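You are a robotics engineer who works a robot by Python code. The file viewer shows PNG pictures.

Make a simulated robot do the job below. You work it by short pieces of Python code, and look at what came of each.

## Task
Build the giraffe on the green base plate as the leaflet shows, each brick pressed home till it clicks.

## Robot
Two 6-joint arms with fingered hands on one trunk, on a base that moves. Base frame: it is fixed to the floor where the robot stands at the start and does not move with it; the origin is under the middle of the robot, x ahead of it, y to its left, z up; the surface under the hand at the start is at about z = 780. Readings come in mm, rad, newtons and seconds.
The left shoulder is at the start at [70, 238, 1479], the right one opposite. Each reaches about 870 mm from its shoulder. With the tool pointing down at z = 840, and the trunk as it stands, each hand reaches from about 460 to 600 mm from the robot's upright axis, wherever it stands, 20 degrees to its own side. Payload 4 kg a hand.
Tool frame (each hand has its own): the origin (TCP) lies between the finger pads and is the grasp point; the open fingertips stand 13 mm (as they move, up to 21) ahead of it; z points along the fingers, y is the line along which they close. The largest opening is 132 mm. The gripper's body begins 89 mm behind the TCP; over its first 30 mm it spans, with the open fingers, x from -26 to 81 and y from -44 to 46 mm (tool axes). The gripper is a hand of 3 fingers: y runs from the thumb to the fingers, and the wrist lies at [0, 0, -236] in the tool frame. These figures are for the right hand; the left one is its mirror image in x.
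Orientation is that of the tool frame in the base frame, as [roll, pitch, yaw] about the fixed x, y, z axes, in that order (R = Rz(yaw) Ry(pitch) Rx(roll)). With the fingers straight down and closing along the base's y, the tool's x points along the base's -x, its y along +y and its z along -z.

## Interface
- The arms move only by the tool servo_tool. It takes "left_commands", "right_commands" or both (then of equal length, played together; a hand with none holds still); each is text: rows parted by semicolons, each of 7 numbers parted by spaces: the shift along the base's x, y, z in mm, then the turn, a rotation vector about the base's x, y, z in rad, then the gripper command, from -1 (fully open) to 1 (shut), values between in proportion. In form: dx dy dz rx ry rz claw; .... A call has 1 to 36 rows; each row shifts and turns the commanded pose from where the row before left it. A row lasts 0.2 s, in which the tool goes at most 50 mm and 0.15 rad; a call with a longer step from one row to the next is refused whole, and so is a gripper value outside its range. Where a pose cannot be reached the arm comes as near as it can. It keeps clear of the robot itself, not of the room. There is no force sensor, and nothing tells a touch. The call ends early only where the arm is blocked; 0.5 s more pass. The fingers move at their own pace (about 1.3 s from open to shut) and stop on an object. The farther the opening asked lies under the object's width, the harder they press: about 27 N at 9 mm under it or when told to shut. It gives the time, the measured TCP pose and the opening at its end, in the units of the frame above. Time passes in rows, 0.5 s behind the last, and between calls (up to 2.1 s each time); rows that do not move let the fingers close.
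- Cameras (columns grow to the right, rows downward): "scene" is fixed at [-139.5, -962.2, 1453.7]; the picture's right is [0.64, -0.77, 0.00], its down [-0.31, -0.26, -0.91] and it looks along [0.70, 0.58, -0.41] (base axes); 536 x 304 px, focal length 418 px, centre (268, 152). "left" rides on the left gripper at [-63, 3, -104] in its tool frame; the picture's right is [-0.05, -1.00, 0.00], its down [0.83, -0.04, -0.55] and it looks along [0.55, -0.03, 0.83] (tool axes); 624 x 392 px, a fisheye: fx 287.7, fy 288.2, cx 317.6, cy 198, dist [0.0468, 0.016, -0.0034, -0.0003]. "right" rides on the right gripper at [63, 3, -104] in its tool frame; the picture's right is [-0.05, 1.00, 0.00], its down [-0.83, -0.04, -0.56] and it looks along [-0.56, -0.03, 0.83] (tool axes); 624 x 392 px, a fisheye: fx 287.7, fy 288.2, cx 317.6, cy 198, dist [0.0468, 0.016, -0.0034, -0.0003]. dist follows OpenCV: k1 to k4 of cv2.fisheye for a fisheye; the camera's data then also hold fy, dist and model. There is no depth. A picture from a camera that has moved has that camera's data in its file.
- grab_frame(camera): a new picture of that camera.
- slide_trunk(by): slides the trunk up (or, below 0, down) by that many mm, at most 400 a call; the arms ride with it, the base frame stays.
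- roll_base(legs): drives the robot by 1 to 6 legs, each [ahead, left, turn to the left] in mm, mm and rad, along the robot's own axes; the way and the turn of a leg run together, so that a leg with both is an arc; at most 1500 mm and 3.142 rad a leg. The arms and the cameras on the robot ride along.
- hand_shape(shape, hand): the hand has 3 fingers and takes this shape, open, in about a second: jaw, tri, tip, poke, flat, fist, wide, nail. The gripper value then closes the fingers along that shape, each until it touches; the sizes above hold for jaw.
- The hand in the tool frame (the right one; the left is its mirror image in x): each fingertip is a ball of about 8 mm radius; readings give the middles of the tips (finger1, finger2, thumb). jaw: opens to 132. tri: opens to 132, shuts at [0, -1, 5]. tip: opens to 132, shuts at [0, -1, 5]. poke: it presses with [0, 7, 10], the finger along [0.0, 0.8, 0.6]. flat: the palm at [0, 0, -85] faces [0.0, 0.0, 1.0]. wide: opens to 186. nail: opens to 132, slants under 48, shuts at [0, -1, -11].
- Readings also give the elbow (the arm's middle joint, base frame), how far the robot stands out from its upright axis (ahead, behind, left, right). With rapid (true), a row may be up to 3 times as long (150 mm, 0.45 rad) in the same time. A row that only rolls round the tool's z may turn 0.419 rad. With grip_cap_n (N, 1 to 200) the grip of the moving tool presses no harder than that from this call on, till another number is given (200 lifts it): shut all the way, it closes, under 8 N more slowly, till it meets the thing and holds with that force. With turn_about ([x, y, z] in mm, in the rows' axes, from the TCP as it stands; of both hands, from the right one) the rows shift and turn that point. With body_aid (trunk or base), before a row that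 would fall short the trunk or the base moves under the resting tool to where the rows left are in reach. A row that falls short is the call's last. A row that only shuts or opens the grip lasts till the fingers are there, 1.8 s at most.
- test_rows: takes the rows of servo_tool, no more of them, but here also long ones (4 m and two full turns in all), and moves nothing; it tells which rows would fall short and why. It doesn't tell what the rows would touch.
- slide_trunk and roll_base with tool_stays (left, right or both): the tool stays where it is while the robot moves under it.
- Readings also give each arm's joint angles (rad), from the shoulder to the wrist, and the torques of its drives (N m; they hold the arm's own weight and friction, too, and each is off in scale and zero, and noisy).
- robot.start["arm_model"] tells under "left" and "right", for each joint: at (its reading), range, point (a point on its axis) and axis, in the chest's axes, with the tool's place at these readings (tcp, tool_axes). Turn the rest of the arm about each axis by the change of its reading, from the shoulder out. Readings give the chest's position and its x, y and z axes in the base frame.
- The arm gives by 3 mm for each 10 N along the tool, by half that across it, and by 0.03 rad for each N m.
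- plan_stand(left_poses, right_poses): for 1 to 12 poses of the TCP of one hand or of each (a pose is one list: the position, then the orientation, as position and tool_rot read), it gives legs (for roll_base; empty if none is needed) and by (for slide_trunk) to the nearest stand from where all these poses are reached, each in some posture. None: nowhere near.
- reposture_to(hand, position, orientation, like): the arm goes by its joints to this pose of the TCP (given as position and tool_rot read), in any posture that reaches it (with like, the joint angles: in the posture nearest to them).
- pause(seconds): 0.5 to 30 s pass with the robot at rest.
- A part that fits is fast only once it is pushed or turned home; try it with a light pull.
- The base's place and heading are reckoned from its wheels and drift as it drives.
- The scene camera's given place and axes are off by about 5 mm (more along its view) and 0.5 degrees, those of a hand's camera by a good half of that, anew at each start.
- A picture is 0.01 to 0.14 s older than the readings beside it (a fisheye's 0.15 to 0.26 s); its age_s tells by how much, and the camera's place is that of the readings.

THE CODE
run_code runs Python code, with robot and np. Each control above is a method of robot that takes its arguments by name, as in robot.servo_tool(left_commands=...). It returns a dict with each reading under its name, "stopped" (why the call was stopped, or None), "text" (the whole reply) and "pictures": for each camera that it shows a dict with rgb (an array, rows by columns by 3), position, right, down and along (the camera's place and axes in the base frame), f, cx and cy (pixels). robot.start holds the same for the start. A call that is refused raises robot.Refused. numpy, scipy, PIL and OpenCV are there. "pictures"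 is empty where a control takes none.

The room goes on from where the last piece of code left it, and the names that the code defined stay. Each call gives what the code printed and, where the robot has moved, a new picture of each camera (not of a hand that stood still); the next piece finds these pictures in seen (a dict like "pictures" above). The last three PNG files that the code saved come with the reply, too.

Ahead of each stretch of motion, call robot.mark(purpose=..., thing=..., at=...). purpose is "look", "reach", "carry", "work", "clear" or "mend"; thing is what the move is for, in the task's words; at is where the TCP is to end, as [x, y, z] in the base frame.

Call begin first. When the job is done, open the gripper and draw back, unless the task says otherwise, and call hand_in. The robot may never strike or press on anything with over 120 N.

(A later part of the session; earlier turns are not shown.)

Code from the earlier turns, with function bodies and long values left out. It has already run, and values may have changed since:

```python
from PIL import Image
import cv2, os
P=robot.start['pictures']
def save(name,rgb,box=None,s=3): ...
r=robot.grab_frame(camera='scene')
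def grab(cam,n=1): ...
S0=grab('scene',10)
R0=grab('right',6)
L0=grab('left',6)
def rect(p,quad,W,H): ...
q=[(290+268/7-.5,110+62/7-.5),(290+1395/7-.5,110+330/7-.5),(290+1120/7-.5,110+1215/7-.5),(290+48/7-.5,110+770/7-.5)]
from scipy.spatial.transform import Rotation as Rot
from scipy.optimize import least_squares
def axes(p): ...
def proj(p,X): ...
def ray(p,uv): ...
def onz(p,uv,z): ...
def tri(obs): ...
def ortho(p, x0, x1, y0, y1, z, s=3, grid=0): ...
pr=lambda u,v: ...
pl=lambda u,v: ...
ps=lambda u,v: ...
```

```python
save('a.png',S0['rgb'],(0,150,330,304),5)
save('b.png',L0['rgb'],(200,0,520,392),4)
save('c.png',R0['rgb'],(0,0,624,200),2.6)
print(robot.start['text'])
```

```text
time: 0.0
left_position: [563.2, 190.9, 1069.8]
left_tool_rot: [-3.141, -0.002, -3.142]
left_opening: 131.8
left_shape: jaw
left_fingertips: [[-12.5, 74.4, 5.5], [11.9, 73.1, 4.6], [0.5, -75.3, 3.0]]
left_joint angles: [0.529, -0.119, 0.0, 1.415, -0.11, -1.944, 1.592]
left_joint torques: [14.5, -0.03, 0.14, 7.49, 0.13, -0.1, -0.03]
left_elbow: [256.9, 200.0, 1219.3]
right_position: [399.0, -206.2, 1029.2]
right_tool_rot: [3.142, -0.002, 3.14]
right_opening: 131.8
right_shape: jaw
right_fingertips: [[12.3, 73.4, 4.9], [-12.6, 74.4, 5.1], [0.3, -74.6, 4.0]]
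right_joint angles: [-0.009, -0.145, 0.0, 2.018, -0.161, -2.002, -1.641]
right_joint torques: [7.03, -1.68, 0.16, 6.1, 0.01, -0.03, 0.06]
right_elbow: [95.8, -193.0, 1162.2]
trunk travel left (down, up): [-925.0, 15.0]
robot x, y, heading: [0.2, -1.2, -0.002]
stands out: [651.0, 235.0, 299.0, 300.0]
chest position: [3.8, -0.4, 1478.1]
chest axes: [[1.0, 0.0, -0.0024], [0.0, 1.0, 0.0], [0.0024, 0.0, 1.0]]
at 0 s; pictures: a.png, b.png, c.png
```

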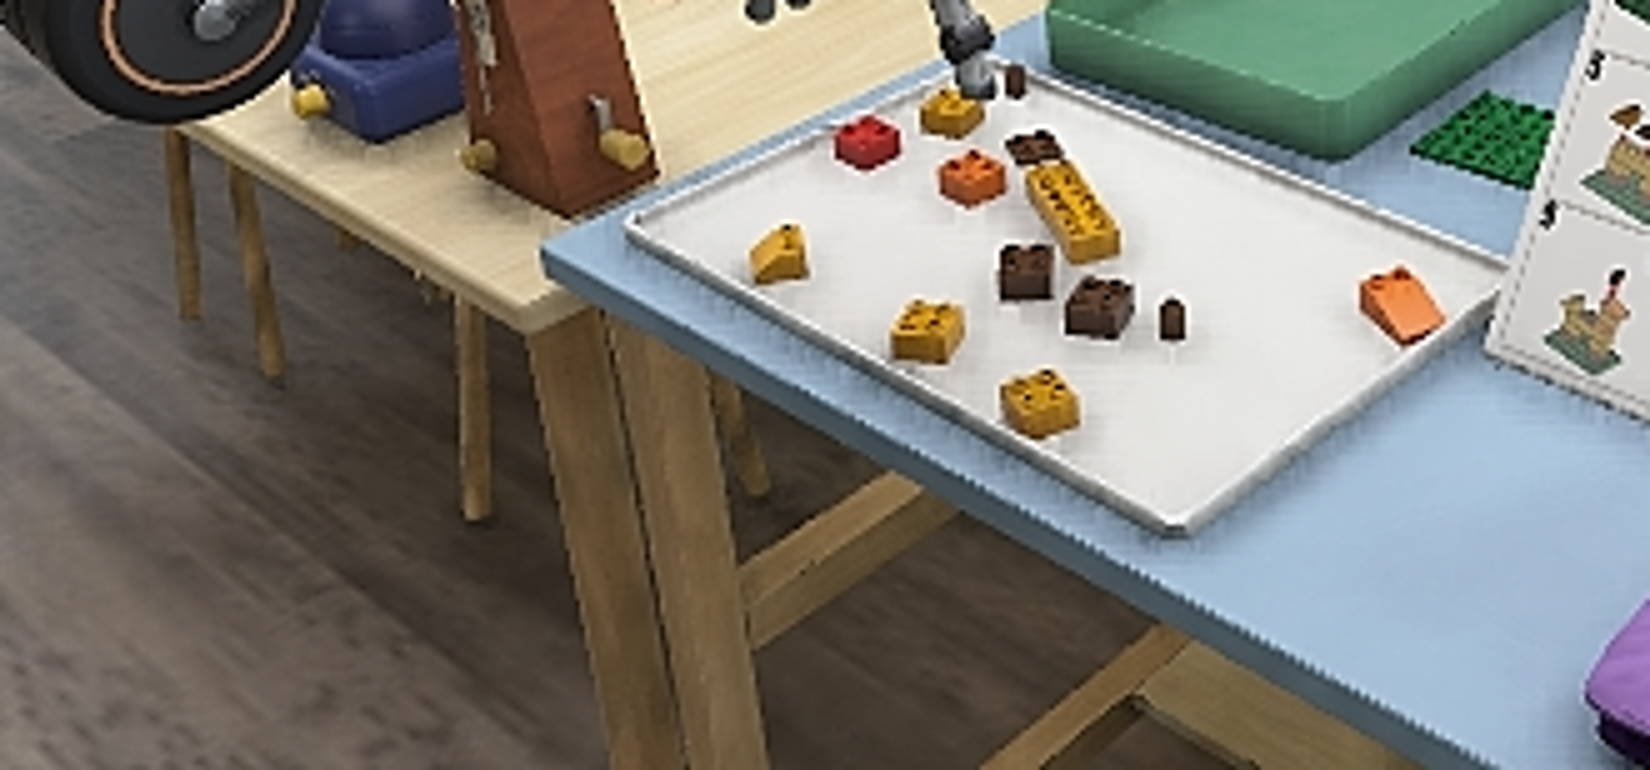

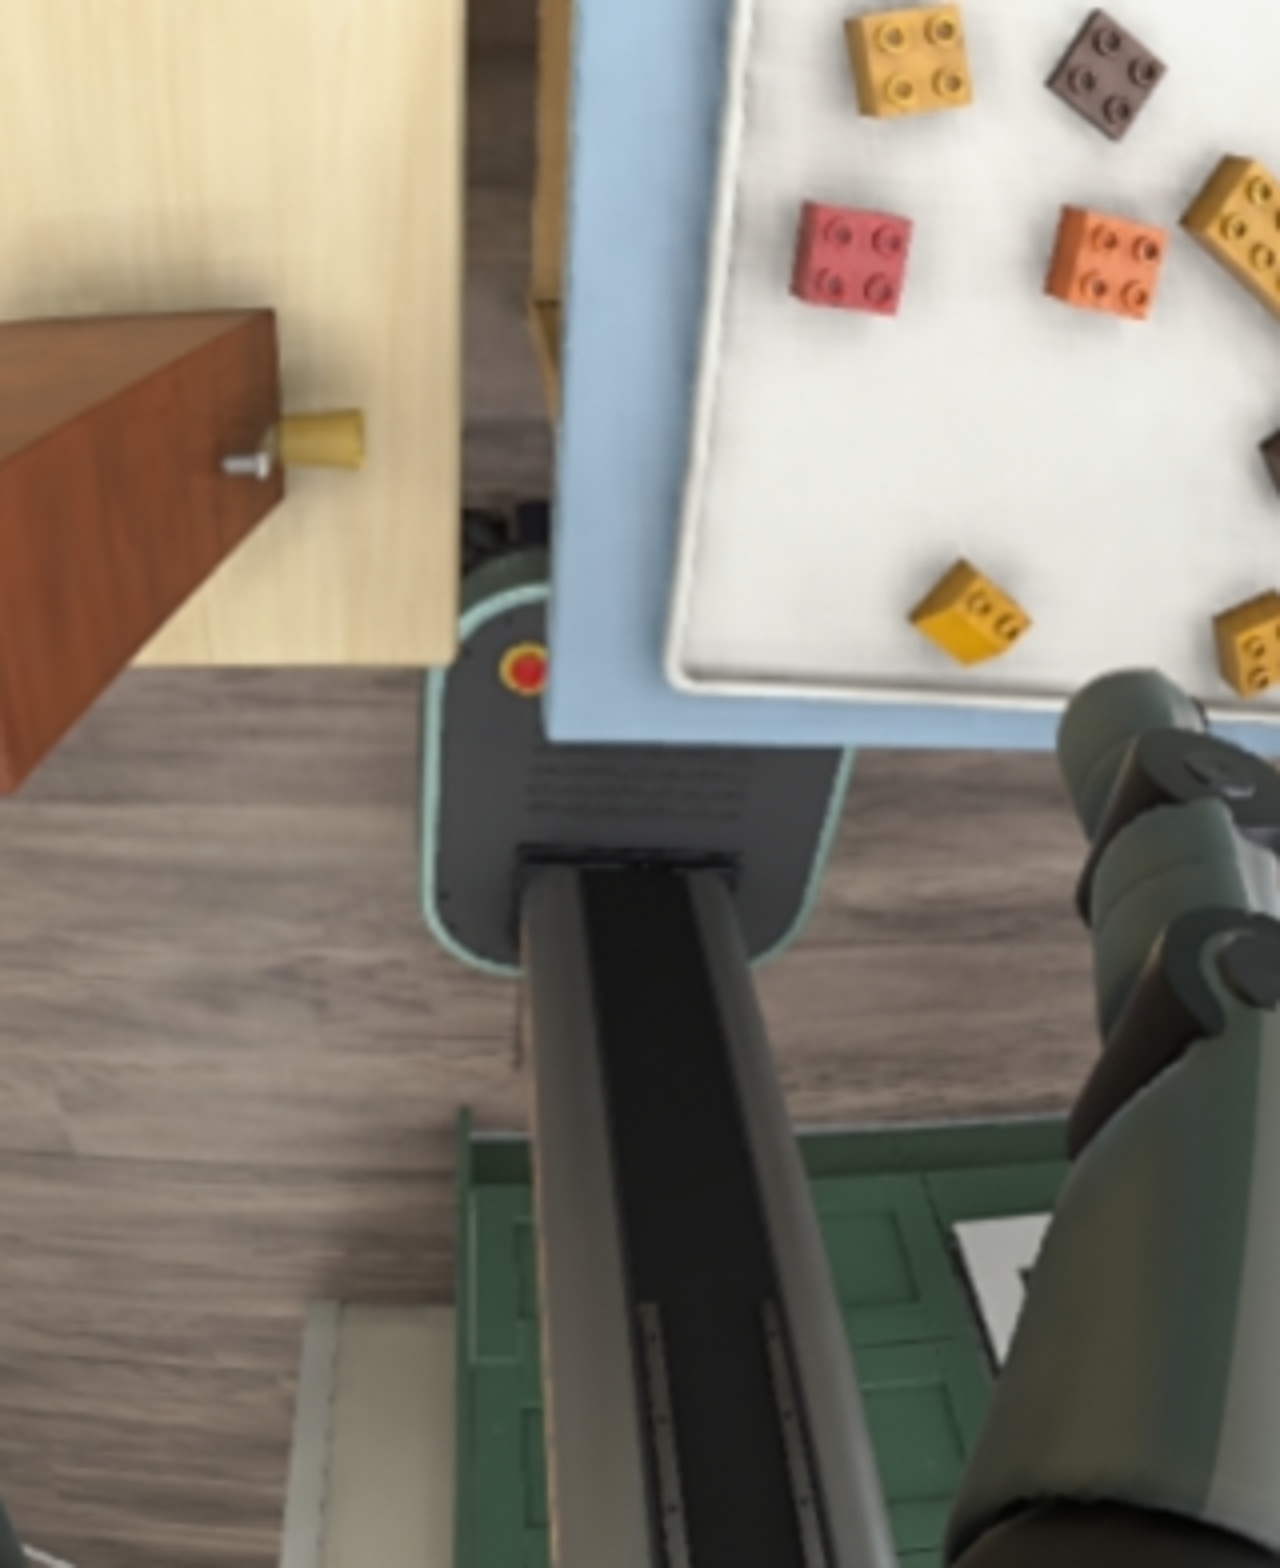

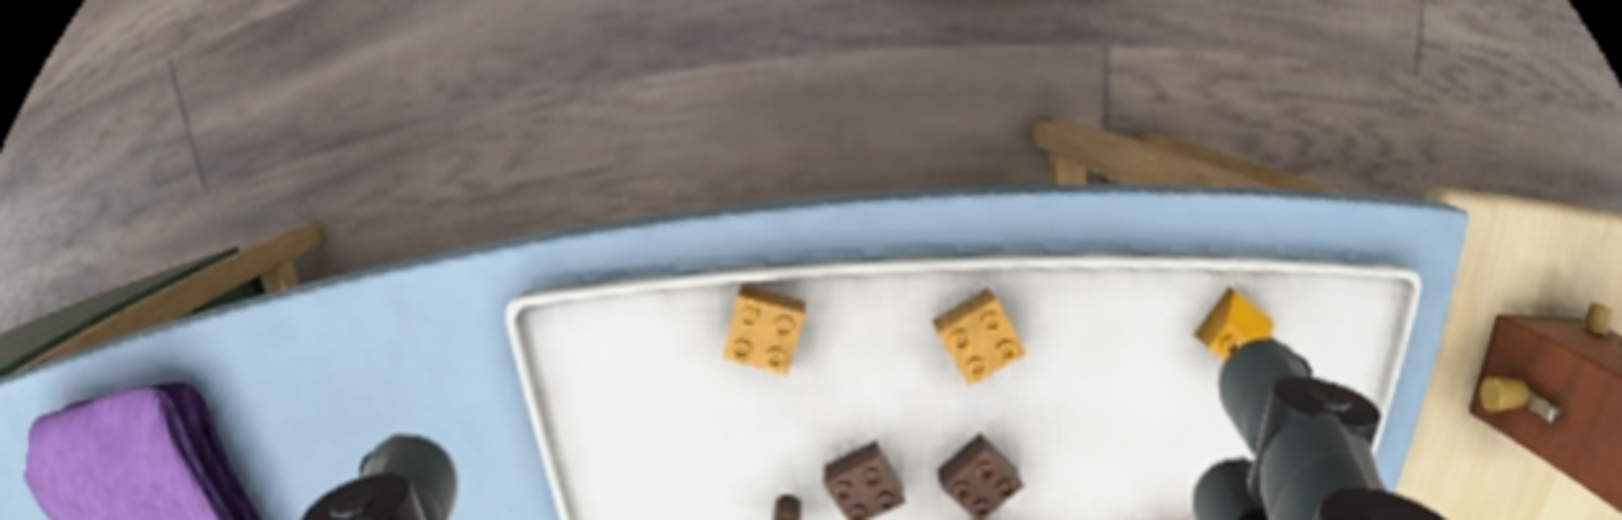

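```python
print('leg foot', onz(R0,(1040/2.6,120/2.6),0), onz(R0,(1032/2.6,140/2.6),0), 'right leg', onz(R0,(318/2.6,228/2.6),0))
print('leg in scene', [onz(S0,(u/5,150+v/5),z) for u,v,z in [(690,765,380),(765,765,380)]])
for z in (150,250,300,350):
    print(z,[onz(L0,(200+u/4,v/4),z) for u,v in [(422,800),(845,780),(500,975),(530,582),(530,545),(630,860)]])
print('table corner',onz(L0,(200+548/4,740/4),780), onz(R0,(1465/2.6,210/2.6),780))
AM=robot.start['arm_model']
def fk(h,qq):
    m=AM[h]; R=np.eye(3); t=np.zeros(3); pts=[]
    for i in range(7):
        a=np.array(m['axis'][i],float); p=np.array(m['point'][i],float)
        pts.append(R@p+t)
        if np.linalg.norm(a)<.5: continue
        Ri=Rot.from_rotvec(a/np.linalg.norm(a)*(qq[i]-m['at'][i])).as_matrix()
        t=t+R@(p-Ri@p); R=R@Ri
    return R@np.array(m['tcp'])+t, R@np.array(m['tool_axes']).T, pts
def Rdown(a):
    # tool straight down; a = azimuth (deg) of the tool's x axis
    a=np.radians(a); x=np.array([np.cos(a),np.sin(a),0]); z=np.array([0,0,-1.]); return np.stack([x,np.cross(z,x),z],1)
def ik(h,pos,R,stand,q0=None):
    bx,by,hd,cz=stand; Rb=Rot.from_euler('z',hd).as_matrix(); c=np.array([bx,by,cz])+Rb@[3.8,0,0]
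    p=Rb.T@(np.array(pos)-c); Rt=Rb.T@R
    idx=[0,1,3,4,5,6]; q0=np.array(AM[h]['at'] if q0 is None else q0,float)
    def f(x):
        qq=q0.copy(); qq[idx]=x; a,b,_=fk(h,qq)
        return np.r_[a-p,200*Rot.from_matrix(b@Rt.T).as_rotvec()]
    s=least_squares(f,q0[idx],method='lm'); qq=q0.copy(); qq[idx]=s.x
    rg=np.array(AM[h]['range']); mg=np.minimum(qq-rg[:,0],rg[:,1]-qq)[idx]
    return qq,np.abs(s.fun).max(),mg
T={'brA':((548,-130,812),135),'brB':((548,-190,812),110),'y1':((467,-135,812),120),'y2':((460,-238,812),75),'long':((615,-95,812),67),
 'sad':((665,-5,805),65),'tail':((465,3,812),145),'or':((602,-17,812),90),'y3':((655,62,812),105),'head':((665,-325,812),72),'h1':((563,-232,812),90),'h2':((715,65,812),90),
 'pl0':((880,-232,812),93),'pl1':((882,-296,812),93),'top':((882,-290,960),93),'tailhi':((465,3,900),145)}
def rep(stand,h='right'):
    for k,(p,a) in T.items():
        qq,e,mg=ik(h,p,Rdown(a),stand,[0.5,0,0,1.3,0,-1.7,0]); print(k,qq,round(e,1),round(mg.min(),2))
rep((170,0,0.35,1250))
```

```text
leg foot [416.23 105.24   0.  ] [446.31  94.03   0.  ] right leg [  468.06 -1066.04     0.  ]
leg in scene [array([426.39,  97.32, 380.  ]), array([459.79,  57.17, 380.  ])]
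150 [array([-71.79, 212.59, 150.  ]), array([ -21.62, -248.36,  150.  ]), array([-322.41,  111.67,  150.  ]), array([187.09, 116.21, 150.  ]), array([225.32, 119.08, 150.  ]), array([-141.09,  -22.62,  150.  ])]
250 [array([ -3.56, 210.92, 250.  ]), array([  41.7 , -205.02,  250.  ]), array([-229.72,  119.86,  250.  ]), array([230.04, 123.95, 250.  ]), array([264.53, 126.55, 250.  ]), array([-66.09,  -1.32, 250.  ])]
300 [array([ 30.55, 210.09, 300.  ]), array([  73.37, -183.35,  300.  ]), array([-183.37,  123.95,  300.  ]), array([251.51, 127.82, 300.  ]), array([284.14, 130.28, 300.  ]), array([-28.6 ,   9.33, 300.  ])]
350 [array([ 64.66, 209.25, 350.  ]), array([ 105.03, -161.68,  350.  ]), array([-137.02,  128.04,  350.  ]), array([272.99, 131.69, 350.  ]), array([303.74, 134.01, 350.  ]), array([  8.9 ,  19.98, 350.  ])]
table corner [389.68 152.47 780.  ] [384.96 151.89 780.  ]
brA [-0.27  0.11  0.    2.3   0.12 -2.03 -0.36] 0.0 -0.02
brB [-0.39  0.6   0.    2.33  0.57 -1.82  0.41] 0.0 0.18
y1 [-0.56 -0.1   0.    2.49 -0.09 -1.94 -0.26] 0.0 0.02
y2 [-1.03  1.57  0.    2.52  0.64 -1.06  1.83] 2.1 -0.01
long [-0.03  0.02  0.    2.08  0.02 -2.05  0.76] 0.0 -0.04
sad [ 0.19 -0.22  0.    1.77 -0.23 -1.96  0.74] 0.0 0.05
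tail [-0.76 -1.53  0.    2.27 -1.   -1.04 -1.46] 0.0 -1.13
or [ 0.   -0.35  0.    2.   -0.38 -1.98  0.19] 0.0 0.03
y3 [ 0.24 -0.42  0.    1.67 -0.43 -1.9   0.05] 0.0 -0.01
head [-0.39  1.25  0.    1.89  1.15 -1.3   0.98] 0.0 0.62
h1 [-0.49  0.99  0.    2.28  0.83 -1.53  0.93] 0.0 0.23
h2 [ 0.42 -0.29  0.    1.44 -0.27 -1.87  0.39] 0.0 0.11
pl0 [ 0.71  0.43  0.    0.9   0.32 -1.66  0.04] 0.0 0.35
pl1 [ 0.72  0.54  0.    0.82  0.39 -1.61 -0.06] 0.0 0.4
top [ 0.83  0.6   0.    1.09  0.43 -1.98  0.01] 0.0 0.02
tailhi [-0.48 -1.57  0.    2.39 -1.22 -1.36 -1.49] 14.7 -1.17
at 0 s; pictures: none, as the robot has not moved
```

```python
def rod(a,t):
    K=np.array([[0,-a[2],a[1]],[a[2],0,-a[0]],[-a[1],a[0],0]]); return np.eye(3)+np.sin(t)*K+(1-np.cos(t))*K@K
for h in ('left','right'):
    a,b,pts=fk(h,np.zeros(7)); print(h,a,b.T,np.array(pts),sep='\n')
    m=AM[h]; R=np.eye(3)
    for i in range(7):
        ax=np.array(m['axis'][i],float)
        if np.linalg.norm(ax)<.5: continue
        print(i,R@ax); R=R@rod(ax/np.linalg.norm(ax),-m['at'][i])
def rpy(R): return Rot.from_matrix(R).as_euler('xyz').tolist()
try:
    print(robot.plan_stand(right_poses=[list(p)+rpy(Rdown(a)) for k,(p,a) in T.items() if k in ('y2','tail','y3','head','h2','pl0','pl1','top','sad','brA')]))
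    print(robot.plan_stand(left_poses=[list(p)+rpy(Rdown(a+180)) for k,(p,a) in T.items() if k in ('y2','tail','y3','head','h2','pl0','pl1','top','sad','brA')]))
except Exception as e: print(e)
```

```text
left
[  68.52  237.82 -871.79]
[[ 0.  1.  0.]
 [ 1. -0.  0.]
 [ 0.  0. -1.]]
[[  66.5   167.9     0.6 ]
 [  66.5   237.7     0.6 ]
 [  66.7   237.68  -95.55]
 [  97.14  237.66 -319.92]
 [  67.5   237.7  -420.93]
 [  68.01  237.74 -635.49]
 [  68.14  237.76 -690.49]]
0 [ 0. -1.  0.]
1 [1. 0. 0.]
3 [ 0. -1. -0.]
4 [-0. -0.  1.]
5 [-0. -1. -0.]
6 [-0. -0.  1.]
right
[  68.58 -237.62 -871.88]
[[-0.  1. -0.]
 [ 1.  0.  0.]
 [ 0. -0. -1.]]
[[  66.5  -167.9     0.6 ]
 [  66.5  -237.7     0.6 ]
 [  66.7  -237.64  -95.53]
 [  97.2  -237.7  -319.92]
 [  67.57 -237.68 -420.98]
 [  68.04 -237.66 -635.48]
 [  68.17 -237.67 -690.48]]
0 [ 0. -1.  0.]
1 [-1.  0. -0.]
3 [ 0. -1.  0.]
4 [ 0. -0. -1.]
5 [ 0. -1.  0.]
6 [ 0. -0. -1.]
{'stopped': None, 'text': 'legs: None\nby: None', 'legs': None, 'by': None, 'pictures': {}}
{'stopped': None, 'text': 'legs: [[300.0, -375.0, 0.0], [0.0, 0.0, -0.524]]\nby: 0.0', 'legs': [[300.0, -375.0, 0.0], [0.0, 0.0, -0.524]], 'by': 0.0, 'pictures': {}}
at 0 s; pictures: scene
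```

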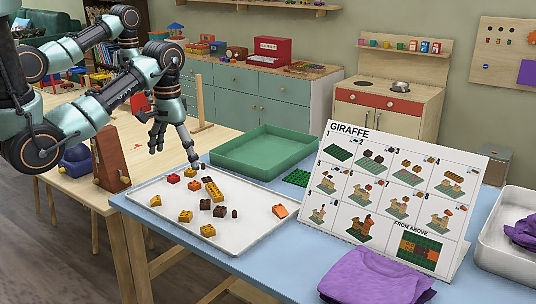

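```python
def Rx(t): c,s=np.cos(t),np.sin(t); return np.array([[1,0,0],[0,c,-s],[0,s,c]])
def Ry(t): c,s=np.cos(t),np.sin(t); return np.array([[c,0,s],[0,1,0],[-s,0,c]])
def Rz(t): c,s=np.cos(t),np.sin(t); return np.array([[c,-s,0],[s,c,0],[0,0,1]])
RT0=np.array([[0,1,0],[1,0,0],[0,0,-1.]]).T
U=np.array([30.7,0,-320.5]); F=np.array([-29.2,0,-315.6]); LU=np.linalg.norm(U); LF=np.linalg.norm(F)
off=np.arctan2(30.7,320.5)+np.arctan2(29.2,315.6)
RG=np.array(AM['left']['range'])
def aik(h,pos,R,stand):
    s=1 if h=='left' else -1
    bx,by,hd,cz=stand; Rb=Rz(hd); c=np.array([bx,by,cz])+Rb@[3.8,0,0]
    S=np.array([66.5,237.7*s,.6]); Rt=Rb.T@R
    w=Rb.T@(np.array(pos)-c)-236.3*Rt[:,2]-S; d=np.linalg.norm(w)
    ce=(d*d-LU**2-LF**2)/(2*LU*LF)
    q3=np.arccos(np.clip(ce,-1,1))+off
    v=U+Ry(-q3)@F
    sn=w[1]/(-v[2]); a=np.arcsin(np.clip(sn,-1,1)); q1=a*s
    v2=Rx(a)@v; q0=np.arctan2(w[0],-w[2])-np.arctan2(v2[0],-v2[2])
    Ru=Ry(-q0)@Rx(a); M=(Ru@Ry(-q3)).T@Rt@RT0.T
    # M=Rz(a4)Ry(b)Rz(a6), b=-q5>0
    b=np.arccos(np.clip(M[2,2],-1,1)); a4=np.arctan2(M[1,2],M[0,2]); a6=np.arctan2(M[2,1],-M[2,0])
    qq=np.array([q0,q1,0,q3,s*a4,-b,s*a6]); mg=np.minimum(qq-RG[:,0],RG[:,1]-qq); mg[2]=9
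    mg[3]=min(mg[3],(630-d)/100); mg[2]=(0.99-abs(sn))*5
    return qq,mg,c+Rb@(S+Ru@U),c+Rb@(S+w)
print(aik('left',robot.start['left_position'],Rdown(180),(0,-1,0,1478)))
print(aik('right',robot.start['right_position'],Rdown(180),(0,-1,0,1478)))
sq={'brA','brB','y1','y2','sad','or','y3','h1','h2'}
def score(h,stand,verbose=False):
    out=[]
    for k,(p,a) in T.items():
        best=None
        for da in ([0,90,-90] if k in sq else [0]):
            R=Rdown(a+da+(180 if h=='left' else 0))
            rs=[aik(h,np.array(p)+[0,0,dz],R,stand) for dz in ([0,70] if p[2]<850 else [0])]
            m=min(r[1].min() for r in rs)
            if best is None or m>best[0]+.1: best=(m,da,rs[0])
        out.append(best[0])
        if verbose: print(k,round(best[0],2),best[1],best[2][0],best[2][2].round())
    return min(out)
def basec(st):
    bx,by,hd,_=st; m=1e9
    for P_ in [(416,60),(416,105),(416,150),(416,250),(460,-1040),(720,by),(720,by-150),(720,by+150)]:
        l=np.abs(Rz(-hd)@[P_[0]-bx,P_[1]-by,0])[:2]-[150,110]
        m=min(m,np.linalg.norm(np.maximum(l,0))-110)
    return m
from scipy.optimize import minimize
for h,starts in (('right',[(60,-200,1,1300),(130,50,.3,1300),(200,-300,1.2,1400)]),('left',[(300,-375,-.5,1450),(250,-600,0,1300)])):
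    for s0 in starts:
        sc=np.array([100,100,.3,100])
        f=lambda x:-min(score(h,x*sc),(basec(x*sc)-20)/100,(300-x[0]*100)/100)
        x0=np.array(s0)/sc
        r=minimize(f,x0,method='Nelder-Mead',options=dict(maxfev=400,initial_simplex=np.vstack([x0,x0+.5*np.eye(4)])))
        print(h,r.x*sc,-r.fun,basec(r.x*sc))
```

```text
(array([ 0.53, -0.11,  0.  ,  1.4 , -0.11, -1.94,  1.59]), array([1.68, 0.29, 4.38, 1.06, 2.76, 0.07, 1.41]), array([ 258.36,  200.13, 1219.83]), array([ 563.2,  190.9, 1306.1]))
(array([-0.  , -0.15,  0.  ,  2.  , -0.17, -2.  , -1.64]), array([1.15, 0.25, 4.19, 0.51, 2.7 , 0.01, 1.36]), array([  99.96, -190.14, 1161.7 ]), array([ 399. , -206.2, 1265.5]))
right [ 104.74 -239.08    0.85 1355.36] -0.103531027392861 170.17274585738124
right [ 251.52 -241.29    1.23 1541.03] 0.04009363183591452 78.86182133285752
right [ 165.62 -251.17    1.09 1450.52] 0.06382354792110846 131.91124861312323
left [ 308.29 -312.04   -0.49 1518.93] -0.08296620891603212 119.05291713461008
left [ 313.81 -588.82    0.4  1281.89] -0.1802301551441549 119.23334658565787
at 0 s; pictures: none, as the robot has not moved
```

```python
for h,st in (('right',(166,-251,1.09,1450)),('right',(200,-230,1.1,1400)),('left',(308,-312,-.49,1478)),('left',(300,-560,0,1350))):
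    print(h,st,basec(st)); score(h,st,True)
```

```text
right (166, -251, 1.09, 1450) 131.3623121126157
brA 0.45 0 [-0.38  0.15  0.    1.73  0.14 -1.35  0.33] [ 411. -399. 1145.]
brB 0.44 0 [-0.54  0.27  0.    1.81  0.24 -1.27  0.81] [ 424. -455. 1170.]
y1 0.27 0 [-0.5  -0.09  0.    1.82 -0.08 -1.32  0.54] [ 325. -397. 1156.]
y2 0.29 0 [-0.77  0.07  0.    1.94  0.06 -1.16  1.38] [ 337. -487. 1200.]
long 0.44 0 [-0.19  0.25  0.    1.55  0.25 -1.37  1.49] [ 467. -360. 1140.]
sad 0.45 0 [ 0.16  0.19  0.    1.16  0.2  -1.33  1.45] [ 501. -256. 1145.]
tail 0.09 0 [-0.13 -0.24  0.    1.5  -0.25 -1.37  0.15] [ 336. -272. 1138.]
or 0.39 0 [ 0.01  0.1   0.    1.39  0.1  -1.4   1.07] [ 453. -284. 1132.]
y3 0.36 0 [ 0.35  0.1   0.    0.95  0.09 -1.3   0.77] [ 501. -191. 1161.]
head 0.05 0 [-0.77  0.82  0.    1.64  0.77 -0.85  1.47] [ 557. -522. 1272.]
h1 0.41 0 [-0.63  0.4   0.    1.83  0.35 -1.18  1.2 ] [ 452. -490. 1195.]
h2 0.07 0 [ 0.53  0.18  0.    0.64  0.16 -1.18  0.94] [ 545. -159. 1194.]
pl0 0.07 0 [ 0.19  0.71  0.    0.64  0.82 -1.07  0.39] [ 630. -328. 1218.]
pl1 0.09 0 [ 0.04  0.79  0.    0.67  0.99 -1.02  0.32] [ 631. -368. 1227.]
top 0.04 0 [-0.6   1.38  0.    1.33  1.55 -0.94  0.75] [ 684. -453. 1383.]
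tailhi 0.07 0 [-0.18 -0.34  0.    1.81 -0.33 -1.62  0.05] [ 305. -270. 1147.]
right (200, -230, 1.1, 1400) 96.42689664574101
brA 0.28 0 [-0.53  0.13  0.    2.    0.11 -1.46  0.37] [ 419. -413. 1111.]
brB 0.21 0 [-0.71  0.28  0.    2.07  0.22 -1.35  0.89] [ 443. -473. 1146.]
y1 0.07 0 [-0.66 -0.22  0.    2.06 -0.17 -1.38  0.47] [ 306. -394. 1135.]
y2 0.11 0 [-0.95 -0.01  0.    2.15 -0.01 -1.2   1.35] [ 329. -490. 1190.]
long 0.32 0 [-0.34  0.27  0.    1.85  0.26 -1.5   1.58] [ 487. -381. 1100.]
sad 0.28 0 [-0.01  0.21  0.    1.53  0.21 -1.52  1.53] [ 515. -280. 1087.]
tail -0.11 0 [-0.28 -0.38  0.    1.77 -0.37 -1.47  0.07] [ 313. -269. 1107.]
or 0.22 0 [-0.14  0.08  0.    1.7   0.08 -1.56  1.11] [ 460. -298. 1080.]
y3 0.26 0 [ 0.16  0.09  0.    1.36  0.08 -1.53  0.82] [ 505. -214. 1091.]
head -1.17 0 [-1.1   1.1   0.    1.9   0.7  -0.68  1.89] [ 646. -507. 1307.]
h1 0.2 0 [-0.82  0.47  0.    2.08  0.33 -1.22  1.33] [ 487. -509. 1183.]
h2 0.31 0 [ 0.28  0.19  0.    1.19  0.18 -1.48  1.03] [ 550. -199. 1106.]
pl0 0.3 0 [-0.23  0.91  0.    1.18  1.03 -1.11  0.7 ] [ 662. -403. 1201.]
pl1 -0.08 0 [-0.43  1.02  0.    1.17  1.23 -0.97  0.64] [ 668. -436. 1236.]
top -0.95 0 [-0.83  1.57  0.    1.61  1.53 -0.74  1.11] [ 739. -402. 1378.]
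tailhi -0.15 0 [-0.31 -0.55  0.    2.04 -0.53 -1.67 -0.1 ] [ 270. -246. 1131.]
left (308, -312, -0.49, 1478) 119.41257195706433
brA 0.25 0 [-0.78  0.13  0.    1.83  0.11 -1.04 -1.83] [ 323.   -2. 1232.]
brB 0.31 0 [-0.71 -0.06  0.    1.82 -0.05 -1.11 -2.32] [ 309.  -66. 1216.]
y1 0.06 0 [-0.95 -0.03  0.    1.85 -0.02 -0.9  -2.14] [ 264.  -28. 1267.]
y2 -0.15 0 [-0.86 -0.37  0.    1.8  -0.3  -0.93 -3.02] [ 245. -141. 1260.]
long 0.02 0 [-0.68  0.34  0.    1.76  0.3  -1.07 -2.98] [ 387.   38. 1224.]
sad 0.3 90 [-0.66  0.61  0.    1.57  0.61 -0.92 -1.52] [ 449.   91. 1252.]
tail -0.15 0 [-1.1   0.4   0.    1.76  0.3  -0.65 -1.57] [ 322.   92. 1317.]
or 0.15 0 [-0.81  0.56  0.    1.71  0.49 -0.88 -2.55] [ 406.   97. 1269.]
y3 0.08 0 [-0.78  0.77  0.    1.51  0.81 -0.75 -2.45] [ 463.  127. 1292.]
head -0.02 0 [-0.23 -0.22  0.    1.51 -0.23 -1.28 -2.95] [ 411. -177. 1167.]
h1 0.17 0 [-0.62 -0.17  0.    1.77 -0.15 -1.15 -2.69] [ 317. -107. 1204.]
h2 0.28 90 [-0.6   0.78  0.    1.38  0.89 -0.84 -1.26] [ 496.  112. 1272.]
pl0 0.28 0 [ 0.27  0.19  0.    0.94  0.2  -1.22 -2.72] [ 611. -134. 1183.]
pl1 0.21 0 [ 0.38  0.08  0.    0.8   0.08 -1.19 -2.66] [ 625. -181. 1194.]
top 0.29 0 [ 0.25  0.14  0.    1.46  0.13 -1.72 -2.61] [ 599. -149. 1179.]
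tailhi -0.21 0 [-1.36  0.65  0.    2.1   0.2  -0.7  -1.2 ] [ 360.  151. 1396.]
left (300, -560, 0, 1350) 160.0
brA -0.82 0 [-0.71  1.04  0.    1.98  0.82 -1.1  -1.96] [ 288.  -46. 1208.]
brB 0.16 0 [-0.63  0.75  0.    2.08  0.61 -1.34 -2.45] [ 258. -103. 1143.]
y1 -2.19 0 [-1.26  1.57  0.    2.1   0.56 -0.61 -1.53] [ 380.   -2. 1321.]
y2 -0.0 0 [-0.91  0.63  0.    2.26  0.39 -1.27 -3.  ] [ 185. -134. 1167.]
long -0.11 0 [-0.42  0.91  0.    1.76  0.85 -1.28  2.9 ] [ 319.  -70. 1158.]
sad 0.47 90 [-0.13  0.87  0.    1.36  0.9  -1.3  -2.17] [ 373.  -77. 1142.]
tail -1.94 0 [-1.27  1.57  0.    1.75  1.06 -0.35 -1.64] [ 379.   -2. 1321.]
or -0.4 0 [-0.49  1.09  0.    1.59  1.09 -1.09 -3.12] [ 328.  -37. 1207.]
y3 0.31 90 [-0.08  0.94  0.    1.15  1.01 -1.26 -1.66] [ 386.  -63. 1160.]
head 0.06 0 [-0.16 -0.01  0.    1.89 -0.01 -1.72  2.82] [ 349. -326. 1029.]
h1 0.22 90 [-0.53  0.5   0.    2.1   0.43 -1.52 -1.33] [ 256. -168. 1092.]
h2 0.21 0 [ 0.26  0.8   0.    0.89  0.79 -1.34  2.66] [ 457.  -93. 1141.]
pl0 -0.11 0 [ 0.58  0.17  0.    0.89  0.14 -1.49  3.09] [ 570. -269. 1104.]
pl1 -0.12 0 [ 0.57  0.05  0.    0.93  0.04 -1.51 -3.12] [ 569. -306. 1098.]
top -0.11 0 [ 0.61  0.08  0.    1.34  0.07 -1.95 -3.11] [ 578. -298. 1106.]
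tailhi -2.32 0 [-1.15  1.57  0.    1.97  0.85 -0.57 -1.37] [ 383.   -2. 1323.]
at 0 s; pictures: none, as the robot has not moved
```

```python
T['top']=((882,-288,945),93); T['tailhi']=((470,0,880),140)
from scipy.optimize import differential_evolution
f=lambda x:-min(score('right',x),(basec(x)-30)/100)
r=differential_evolution(f,[(50,280),(-300,50),(.3,1.2),(1250,1490)],popsize=10,maxiter=30,seed=1,polish=False)
print(r.x,-r.fun,basec(r.x)); score('right',r.x,True)
print('metronome top',tri([(S0,(103,129)),(L0,(175,160))]), 'base',tri([(S0,(131,186)),(L0,(269,78))]))
save('a.png',S0['rgb'],(0,90,200,230),6)
```

```text
[ 201.15 -249.46    1.17 1489.72] 0.09704974931578453 108.73180782610206
brA 0.51 0 [-0.44  0.11  0.    1.65  0.1  -1.2   0.39] [ 437. -391. 1189.]
brB 0.46 0 [-0.6   0.19  0.    1.71  0.18 -1.12  0.85] [ 445. -441. 1213.]
y1 0.23 0 [-0.54 -0.12  0.    1.7  -0.11 -1.16  0.63] [ 358. -390. 1202.]
y2 0.23 0 [-0.8  -0.01  0.    1.79 -0.01 -1.    1.43] [ 362. -467. 1244.]
long 0.58 0 [-0.27  0.23  0.    1.5   0.23 -1.23  1.55] [ 492. -355. 1181.]
sad 0.56 0 [ 0.07  0.2   0.    1.14  0.21 -1.21  1.52] [ 526. -254. 1179.]
tail 0.1 0 [-0.17 -0.23  0.    1.41 -0.24 -1.24  0.25] [ 370. -270. 1178.]
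or 0.5 0 [-0.07  0.1   0.    1.34  0.1  -1.27  1.15] [ 479. -283. 1170.]
y3 0.35 0 [ 0.26  0.11  0.    0.94  0.12 -1.2   0.84] [ 523. -189. 1190.]
head 0.1 0 [-0.8   0.67  0.    1.56  0.68 -0.76  1.47] [ 568. -501. 1293.]
h1 0.34 0 [-0.69  0.3   0.    1.73  0.27 -1.03  1.22] [ 468. -471. 1234.]
h2 0.1 0 [ 0.41  0.19  0.    0.68  0.2  -1.11  1.  ] [ 565. -159. 1215.]
pl0 0.1 0 [ 0.01  0.71  0.    0.67  0.93 -0.95  0.44] [ 653. -328. 1247.]
pl1 0.1 0 [-0.12  0.77  0.    0.67  1.1  -0.89  0.34] [ 654. -362. 1258.]
top 0.1 0 [-0.8   1.32  0.    1.35  1.55 -0.74  0.81] [ 720. -430. 1414.]
tailhi 0.12 0 [-0.25 -0.28  0.    1.69 -0.28 -1.44  0.26] [ 347. -284. 1185.]
metronome top (array([517.27, 317.  , 950.32]), [array([-1.5, -0.9]), array([ 3.7, -4.7])]) base (array([551.88, 260.33, 733.89]), [array([-2.2, -0.2]), array([ 3.1, -4. ])])
at 0 s; pictures: a.png
```

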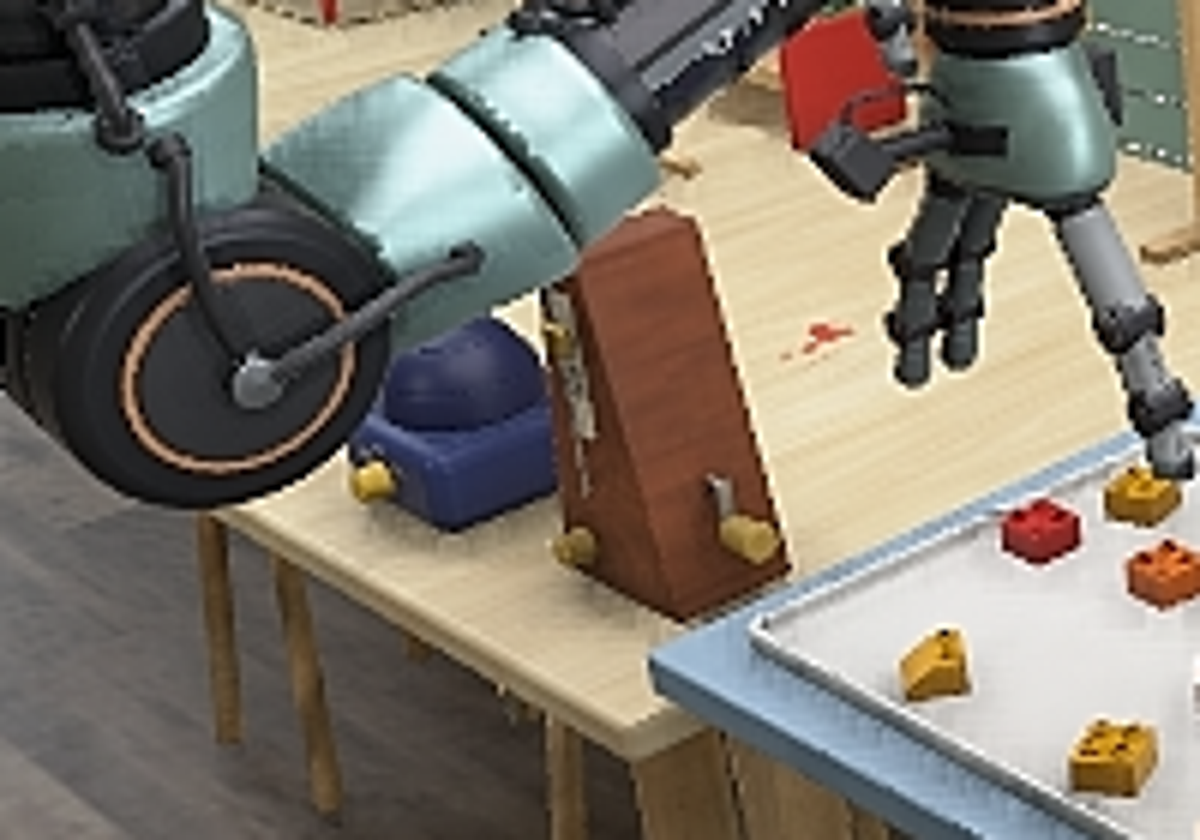

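```python
T['tailhi']=((490,-15,880),130)
def score(h,stand,verbose=False):
    out=[]
    for k,(p,a) in T.items():
        R=Rdown(a)
        rs=[aik(h,np.array(p)+[0,0,dz],R,stand) for dz in ([0,50] if p[2]<850 else [0])]
        m=min(r[1].min() for r in rs); out.append(m)
        if verbose: print(k,round(m,2),rs[0][0],rs[-1][0][[1,5]],rs[0][2].round())
    return min(out)
for hd in (.5,.65,.8,.95):
    f=lambda x:-min(score('right',(x[0],x[1],hd,x[2])),(basec((x[0],x[1],hd,x[2]))-30)/100)
    r=differential_evolution(f,[(50,280),(-300,50),(1250,1490)],popsize=10,maxiter=25,seed=1,polish=False)
    st=(r.x[0],r.x[1],hd,r.x[2]); print(st,-r.fun,basec(st))
    if hd in (.65,.8): score('right',st,True)
```

```text
(np.float64(143.9072612861623), np.float64(-5.633025481216237), 0.5, np.float64(1351.5013671624033)) -0.19831107525885588 10.24999130381292
(np.float64(151.49045111900406), np.float64(-55.36126419542266), 0.65, np.float64(1392.995502458847)) -0.10142864405148205 20.386835265273874
brA 0.39 [-0.46  0.27  0.    1.96  0.25 -1.48 -0.03] [ 0.35 -1.61] [ 316. -338. 1104.]
brB 0.36 [-0.61  0.52  0.    1.99  0.43 -1.34  0.51] [ 0.69 -1.39] [ 342. -410. 1148.]
y1 0.25 [-0.67  0.09  0.    2.09  0.07 -1.42  0.17] [ 0.12 -1.56] [ 229. -330. 1125.]
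y2 0.12 [-0.93  0.55  0.    2.12  0.35 -1.14  1.21] [ 0.78 -1.15] [ 292. -456. 1205.]
long 0.32 [-0.23  0.26  0.    1.78  0.26 -1.54  1.11] [ 0.32 -1.68] [ 370. -293. 1085.]
sad 0.3 [ 0.07  0.09  0.    1.47  0.09 -1.55  1.08] [ 0.1  -1.71] [ 411. -191. 1077.]
tail -0.1 [-0.43 -0.4   0.    1.91 -0.36 -1.46 -0.44] [-0.5  -1.56] [ 201. -161. 1112.]
or 0.26 [-0.11  0.01  0.    1.7   0.01 -1.59  0.65] [ 0.02 -1.75] [ 350. -208. 1072.]
y3 0.3 [ 0.18 -0.06  0.    1.37 -0.06 -1.55  0.4 ] [-0.07 -1.71] [ 408. -133. 1084.]
head -0.1 [-0.64  1.03  0.    1.62  1.   -0.95  1.01] [ 1.57 -0.57] [ 459. -466. 1244.]
h1 0.36 [-0.68  0.72  0.    1.95  0.58 -1.19  0.92] [ 0.99 -1.15] [ 377. -448. 1187.]
h2 0.35 [ 0.35  0.02  0.    1.14  0.01 -1.49  0.64] [ 0.02 -1.65] [ 465. -122. 1103.]
pl0 -0.02 [ 0.58  0.59  0.    0.48  0.53 -1.2   0.03] [ 0.67 -1.39] [ 595. -242. 1187.]
pl1 -0.1 [ 0.69  0.67  0.    0.19  0.58 -1.08 -0.17] [ 0.76 -1.34] [ 618. -250. 1220.]
top 0.47 [ 0.29  0.9   0.    1.07  0.85 -1.54  0.21] [ 0.9  -1.54] [ 572. -349. 1211.]
tailhi 0.03 [-0.4  -0.37  0.    2.12 -0.34 -1.69 -0.24] [-0.37 -1.69] [ 210. -164. 1107.]
(np.float64(163.50112651893838), np.float64(-96.72372322207092), 0.8, np.float64(1425.8316116653725)) -0.017135701765378143 28.344376698660255
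brA 0.44 [-0.52  0.25  0.    1.89  0.22 -1.36  0.09] [ 0.32 -1.49] [ 350. -359. 1142.]
brB 0.41 [-0.67  0.45  0.    1.92  0.37 -1.23  0.61] [ 0.59 -1.3 ] [ 374. -420. 1181.]
y1 0.33 [-0.7   0.03  0.    2.    0.02 -1.3   0.29] [ 0.04 -1.43] [ 263. -350. 1161.]
y2 0.11 [-0.94  0.36  0.    2.03  0.24 -1.07  1.24] [ 0.5  -1.13] [ 308. -452. 1226.]
long 0.46 [-0.3   0.29  0.    1.73  0.28 -1.42  1.25] [ 0.35 -1.55] [ 405. -320. 1124.]
sad 0.41 [ 0.02  0.15  0.    1.43  0.15 -1.44  1.21] [ 0.17 -1.6 ] [ 442. -219. 1110.]
tail -0.02 [-0.41 -0.33  0.    1.8  -0.31 -1.38 -0.24] [-0.42 -1.5 ] [ 243. -205. 1137.]
or 0.37 [-0.16  0.06  0.    1.64  0.06 -1.48  0.8 ] [ 0.08 -1.64] [ 384. -240. 1106.]
y3 0.39 [ 0.14  0.01  0.    1.31  0.01 -1.46  0.54] [ 0.01 -1.62] [ 438. -160. 1114.]
head -0.0 [-0.78  0.98  0.    1.61  0.95 -0.81  1.15] [ 1.43 -0.52] [ 502. -471. 1277.]
h1 0.29 [-0.75  0.62  0.    1.9   0.5  -1.1   1.01] [ 0.83 -1.1 ] [ 408. -453. 1214.]
h2 0.44 [ 0.3   0.09  0.    1.09  0.09 -1.4   0.76] [ 0.1  -1.57] [ 491. -143. 1131.]
pl0 0.05 [ 0.34  0.67  0.    0.61  0.7  -1.14  0.15] [ 0.77 -1.29] [ 604. -270. 1200.]
pl1 -0.02 [ 0.32  0.75  0.    0.49  0.82 -1.09  0.  ] [ 0.86 -1.22] [ 611. -289. 1213.]
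top 0.54 [-0.08  1.08  0.    1.18  1.14 -1.32  0.4 ] [ 1.08 -1.32] [ 598. -396. 1273.]
tailhi 0.1 [-0.43 -0.3   0.    2.05 -0.28 -1.6  -0.04] [-0.3 -1.6] [ 246. -216. 1135.]
(np.float64(158.90690534967302), np.float64(-168.75417703068226), 0.95, np.float64(1434.2857738881123)) 0.04913122628754196 75.618899958123
at 0 s; pictures: none, as the robot has not moved
```

```python
TA=dict(T); 
def opt(keys,extra={}):
    global T
    T={k:TA[k] for k in keys}; T.update(extra)
    f=lambda x:-min(score('right',x),(basec(x)-30)/100)
    r=differential_evolution(f,[(50,300),(-350,50),(.2,1.3),(1250,1485)],popsize=10,maxiter=35,seed=1,polish=False)
    print(r.x,-r.fun,basec(r.x)); score('right',r.x,True); return r.x
s1=opt(['brA','brB','y1','y2','long','sad','tail','or','y3','pl0','pl1','tailhi'],{'neck':((882,-296,915),93)})
s2=opt(['head','h1','h2','top'])
s3=opt(['brA','brB','y1','y2','long','pl0','pl1'])
s4=opt(['sad','tail','or','y3','tailhi'],{'neck':((882,-296,915),93),'sadp':((882,-264,850),93)})
```

```text
[ 197.27 -329.48    1.28 1466.26] 0.18292289781380763 176.13247347854315
brA 0.53 [-0.34  0.12  0.    1.65  0.12 -1.31  0.5 ] [ 0.15 -1.46] [ 461. -415. 1156.]
brB 0.57 [-0.5   0.2   0.    1.75  0.18 -1.24  0.97] [ 0.25 -1.38] [ 469. -469. 1177.]
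y1 0.25 [-0.42 -0.12  0.    1.71 -0.11 -1.29  0.74] [-0.15 -1.44] [ 380. -417. 1164.]
y2 0.34 [-0.7  -0.05  0.    1.86 -0.04 -1.15  1.52] [-0.06 -1.28] [ 377. -502. 1203.]
long 0.55 [-0.17  0.25  0.    1.48  0.26 -1.31  1.66] [ 0.3  -1.46] [ 515. -376. 1156.]
sad 0.51 [ 0.18  0.23  0.    1.06  0.24 -1.26  1.59] [ 0.27 -1.43] [ 542. -269. 1166.]
tail 0.18 [-0.01 -0.19  0.    1.34 -0.19 -1.33  0.36] [-0.22 -1.49] [ 396. -289. 1151.]
or 0.51 [ 0.05  0.14  0.    1.28  0.14 -1.33  1.24] [ 0.16 -1.5 ] [ 500. -299. 1151.]
y3 0.19 [ 0.41  0.15  0.    0.78  0.15 -1.2   0.9 ] [ 0.18 -1.41] [ 537. -196. 1189.]
pl0 0.18 [-0.02  0.75  0.    0.77  0.95 -1.    0.61] [ 0.89 -1.07] [ 662. -370. 1232.]
pl1 0.24 [-0.21  0.83  0.    0.83  1.12 -0.93  0.56] [ 0.99 -0.93] [ 666. -414. 1248.]
tailhi 0.25 [-0.1  -0.15  0.    1.66 -0.15 -1.56  0.57] [-0.15 -1.56] [ 399. -317. 1149.]
neck 0.19 [-0.72  1.26  0.    1.32  1.49 -0.8   0.88] [ 1.26 -0.8 ] [ 725. -459. 1373.]
[ 174.31 -159.47    0.77 1405.73] 0.34537826444841657 66.3054314514203
head 0.35 [-0.63  0.86  0.    1.75  0.78 -1.06  1.24] [ 1.17 -0.95] [ 489. -525. 1220.]
h1 0.37 [-0.6   0.39  0.    1.97  0.33 -1.35  0.92] [ 0.51 -1.45] [ 373. -467. 1144.]
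h2 0.35 [ 0.46 -0.04  0.    0.94 -0.04 -1.39  0.8 ] [-0.05 -1.57] [ 502. -154. 1133.]
top 0.5 [ 0.09  0.94  0.    1.31  0.94 -1.5   0.51] [ 0.94 -1.5 ] [ 604. -434. 1220.]
[ 183.97 -326.39    1.3  1432.43] 0.32202423840284067 174.5985479394215
brA 0.47 [-0.39  0.22  0.    1.79  0.2  -1.4   0.56] [ 0.27 -1.53] [ 474. -427. 1131.]
brB 0.45 [-0.57  0.31  0.    1.88  0.27 -1.3   1.05] [ 0.4  -1.42] [ 489. -481. 1159.]
y1 0.32 [-0.46 -0.06  0.    1.86 -0.06 -1.39  0.76] [-0.08 -1.54] [ 382. -428. 1133.]
y2 0.33 [-0.76  0.02  0.    2.    0.02 -1.23  1.57] [ 0.03 -1.36] [ 385. -516. 1180.]
long 0.49 [-0.23  0.35  0.    1.62  0.35 -1.39  1.72] [ 0.43 -1.51] [ 528. -388. 1133.]
pl0 0.32 [-0.15  0.86  0.    0.91  1.06 -1.03  0.68] [ 1.03 -1.04] [ 666. -388. 1222.]
pl1 0.37 [-0.36  0.94  0.    0.95  1.26 -0.92  0.62] [ 1.15 -0.85] [ 672. -427. 1246.]
[ 181.55 -289.65    1.29 1484.  ] 0.2632492255079463 141.65142697529924
sad 0.54 [ 0.09  0.3   0.    1.08  0.33 -1.2   1.57] [ 0.35 -1.36] [ 538. -258. 1183.]
tail 0.26 [-0.11 -0.12  0.    1.4  -0.12 -1.29  0.35] [-0.14 -1.45] [ 392. -283. 1165.]
or 0.58 [-0.04  0.21  0.    1.3   0.22 -1.27  1.23] [ 0.25 -1.42] [ 499. -291. 1170.]
y3 0.27 [ 0.3   0.22  0.    0.86  0.23 -1.18  0.87] [ 0.25 -1.37] [ 531. -190. 1195.]
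tailhi 0.34 [-0.2  -0.06  0.    1.71 -0.06 -1.51  0.58] [-0.06 -1.51] [ 402. -316. 1165.]
neck 0.28 [-0.74  1.2   0.    1.18  1.59 -0.76  0.7 ] [ 1.2  -0.76] [ 702. -423. 1379.]
sadp 0.27 [-0.27  0.89  0.    0.86  1.21 -0.93  0.55] [ 0.89 -0.93] [ 663. -381. 1283.]
at 0 s; pictures: none, as the robot has not moved
```

```python
import time
T={k:TA[k] for k in TA}; T['neck']=((882,-296,915),93)
for st in [(205,-290,1.22,1478),(215,-270,1.2,1478)]:
    print(st,basec(st)); score('right',st,True)
A=rect(S0,q,1680,1188)
def col(a,u,v,r=6): c=a[v-r:v+r+1,u-r:u+r+1].reshape(-1,3).mean(0); return c.round(),(c/c[0]).round(2)
for n,(u,v) in {'s6':(688,600),'s6icon':(795,510),'s8':(1492,595),'final neck':(790,985),'final head':(815,915),'above':(1480,1010),'yellow':(1085,595)}.items(): print(n,col(A,u,v,10))
for n,(u,v) in {'red':ps(380,415),'orange':ps(507,462),'head':ps(1020,610),'yellow':ps(453,640)}.items(): print(n,col(S0['rgb'],int(round(u)),int(round(v)),2))
```

```text
(205, -290, 1.22, 1478) 141.19402718435958
brA 0.49 [-0.39  0.09  0.    1.66  0.09 -1.26  0.44] [ 0.11 -1.41] [ 448. -404. 1172.]
brB 0.53 [-0.55  0.17  0.    1.74  0.16 -1.18  0.9 ] [ 0.22 -1.32] [ 455. -456. 1194.]
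y1 0.22 [-0.49 -0.15  0.    1.71 -0.14 -1.22  0.68] [-0.19 -1.36] [ 367. -403. 1184.]
y2 0.32 [-0.76 -0.06  0.    1.83 -0.05 -1.07  1.46] [-0.08 -1.19] [ 367. -484. 1225.]
long 0.58 [-0.23  0.22  0.    1.5   0.22 -1.28  1.61] [ 0.26 -1.42] [ 504. -367. 1167.]
sad 0.58 [ 0.12  0.2   0.    1.11  0.21 -1.24  1.56] [ 0.23 -1.41] [ 535. -264. 1170.]
tail 0.13 [-0.1  -0.23  0.    1.37 -0.24 -1.28  0.31] [-0.28 -1.43] [ 383. -280. 1165.]
or 0.5 [-0.02  0.1   0.    1.32  0.1  -1.31  1.2 ] [ 0.11 -1.47] [ 490. -292. 1159.]
y3 0.29 [ 0.33  0.12  0.    0.88  0.12 -1.21  0.88] [ 0.13 -1.41] [ 533. -195. 1187.]
head 0.19 [-0.8   0.67  0.    1.63  0.64 -0.81  1.58] [ 0.87 -0.79] [ 585. -524. 1282.]
h1 0.42 [-0.65  0.28  0.    1.76  0.24 -1.11  1.28] [ 0.35 -1.22] [ 479. -488. 1215.]
h2 0.04 [ 0.49  0.2   0.    0.6   0.2  -1.1   1.03] [ 0.23 -1.34] [ 573. -163. 1216.]
pl0 0.19 [-0.04  0.73  0.    0.78  0.93 -0.98  0.56] [ 0.86 -1.05] [ 660. -358. 1238.]
pl1 0.22 [-0.2   0.8   0.    0.81  1.1  -0.91  0.49] [ 0.96 -0.92] [ 663. -398. 1253.]
top -0.03 [-0.96  1.48  0.    1.41  1.71 -0.61  0.89] [ 1.48 -0.61] [ 750. -421. 1437.]
tailhi 0.19 [-0.18 -0.21  0.    1.69 -0.21 -1.51  0.5 ] [-0.21 -1.51] [ 380. -308. 1165.]
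neck 0.28 [-0.69  1.2   0.    1.31  1.42 -0.82  0.84] [ 1.2  -0.82] [ 716. -455. 1370.]
(215, -270, 1.2, 1478) 120.40680701899606
brA 0.47 [-0.44  0.07  0.    1.69  0.07 -1.25  0.42] [ 0.09 -1.39] [ 443. -400. 1176.]
brB 0.49 [-0.6   0.15  0.    1.77  0.14 -1.16  0.88] [ 0.19 -1.29] [ 452. -451. 1200.]
y1 0.18 [-0.54 -0.17  0.    1.73 -0.16 -1.19  0.65] [-0.22 -1.32] [ 361. -397. 1192.]
y2 0.26 [-0.8  -0.08  0.    1.84 -0.06 -1.04  1.44] [-0.1  -1.15] [ 363. -476. 1234.]
long 0.59 [-0.27  0.2   0.    1.55  0.2  -1.27  1.6 ] [ 0.25 -1.42] [ 502. -366. 1168.]
sad 0.58 [ 0.06  0.19  0.    1.19  0.19 -1.26  1.56] [ 0.22 -1.42] [ 535. -266. 1166.]
tail 0.08 [-0.16 -0.26  0.    1.42 -0.27 -1.27  0.28] [-0.32 -1.42] [ 377. -277. 1168.]
or 0.48 [-0.07  0.08  0.    1.38  0.08 -1.31  1.18] [ 0.09 -1.47] [ 488. -292. 1158.]
y3 0.41 [ 0.25  0.1   0.    0.98  0.1  -1.24  0.88] [ 0.12 -1.43] [ 532. -200. 1178.]
head 0.15 [-0.84  0.67  0.    1.64  0.62 -0.79  1.58] [ 0.87 -0.77] [ 586. -518. 1287.]
h1 0.38 [-0.69  0.26  0.    1.78  0.23 -1.08  1.26] [ 0.34 -1.19] [ 476. -483. 1221.]
h2 0.17 [ 0.39  0.19  0.    0.76  0.19 -1.16  1.05] [ 0.22 -1.37] [ 572. -174. 1199.]
pl0 0.27 [-0.11  0.74  0.    0.86  0.94 -0.98  0.59] [ 0.88 -1.03] [ 665. -364. 1239.]
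pl1 0.29 [-0.27  0.81  0.    0.88  1.11 -0.89  0.51] [ 0.97 -0.89] [ 667. -401. 1257.]
top -0.12 [-1.09  1.57  0.    1.46  1.79 -0.49  0.9 ] [ 1.57 -0.49] [ 766. -394. 1451.]
tailhi 0.15 [-0.24 -0.25  0.    1.74 -0.24 -1.49  0.46] [-0.25 -1.49] [ 371. -304. 1170.]
neck 0.22 [-0.77  1.24  0.    1.36  1.45 -0.76  0.85] [ 1.24 -0.76] [ 727. -447. 1383.]
s6 (array([125.,  62.,  40.], dtype=float32), array([1.  , 0.5 , 0.32], dtype=float32))
s6icon (array([141.,  72.,  47.], dtype=float32), array([1.  , 0.51, 0.34], dtype=float32))
s8 (array([141.,  66.,  36.], dtype=float32), array([1.  , 0.47, 0.26], dtype=float32))
final neck (array([127.,  67.,  40.], dtype=float32), array([1.  , 0.53, 0.32], dtype=float32))
final head (array([182.,  93.,  54.], dtype=float32), array([1.  , 0.51, 0.29], dtype=float32))
above (array([178.,  82.,  40.], dtype=float32), array([1.  , 0.46, 0.23], dtype=float32))
yellow (array([120.,  84.,  43.], dtype=float32), array([1.  , 0.7 , 0.36], dtype=float32))
red (array([155.,  51.,  47.], dtype=float32), array([1.  , 0.33, 0.3 ], dtype=float32))
orange (array([178.,  92.,  44.], dtype=float32), array([1.  , 0.52, 0.25], dtype=float32))
head (array([240., 146.,  82.], dtype=float32), array([1.  , 0.61, 0.34], dtype=float32))
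yellow (array([156., 108.,  26.], dtype=float32), array([1.  , 0.69, 0.17], dtype=float32))
at 0 s; pictures: none, as the robot has not moved
```

```python
def arc(cur,goal):
    th=goal[2]-cur[2]; d=(Rz(-cur[2])@[goal[0]-cur[0],goal[1]-cur[1],0])[:2]
    V=np.array([[np.sin(th),-(1-np.cos(th))],[1-np.cos(th),np.sin(th)]])/th
    a=np.linalg.solve(V,d); return [float(a[0]),float(a[1]),float(th)]
leg=arc((0.2,-1.2,-0.002),(208,-290,1.22)); print(leg)
robot.mark(purpose='reach',thing='brown 2x2 brick',at=[535,15,1029])
last=robot.roll_base(legs=[leg]); print(last['text'])
```

```text
[5.574945886183016, -378.88956825602236, 1.222]
time: 3.6
left_position: [211.1, 305.8, 1068.9]
left_tool_rot: [-3.139, -0.001, -1.908]
left_opening: 131.8
left_shape: jaw
left_fingertips: [[-12.5, 74.4, 5.5], [11.9, 73.1, 4.6], [0.5, -75.3, 3.0]]
left_joint angles: [0.529, -0.119, 0.0, 1.415, -0.11, -1.946, 1.592]
left_joint torques: [14.55, 0.33, 0.45, 6.79, 0.24, 0.06, 0.09]
left_elbow: [101.7, 18.8, 1221.8]
right_position: [531.4, 16.9, 1029.8]
right_tool_rot: [-3.141, -0.001, -1.907]
right_opening: 131.8
right_shape: jaw
right_fingertips: [[12.3, 73.4, 4.9], [-12.6, 74.4, 5.1], [0.3, -74.6, 4.0]]
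right_joint angles: [-0.01, -0.147, 0.0, 2.018, -0.161, -2.004, -1.641]
right_joint torques: [7.47, -1.56, 0.14, 5.8, -0.04, 0.04, 0.07]
right_elbow: [416.6, -258.8, 1163.1]
trunk travel left (down, up): [-925.0, 15.0]
robot x, y, heading: [212.0, -290.4, 1.232]
stands out: [650.0, 267.0, 300.0, 299.0]
chest position: [205.9, -286.1, 1478.4]
chest axes: [[0.3314, 0.9435, -0.002], [-0.9435, 0.3314, -0.0008], [-0.0001, 0.0022, 1.0]]
cut short: leg 1
at 4 s; pictures: scene, right, left
```

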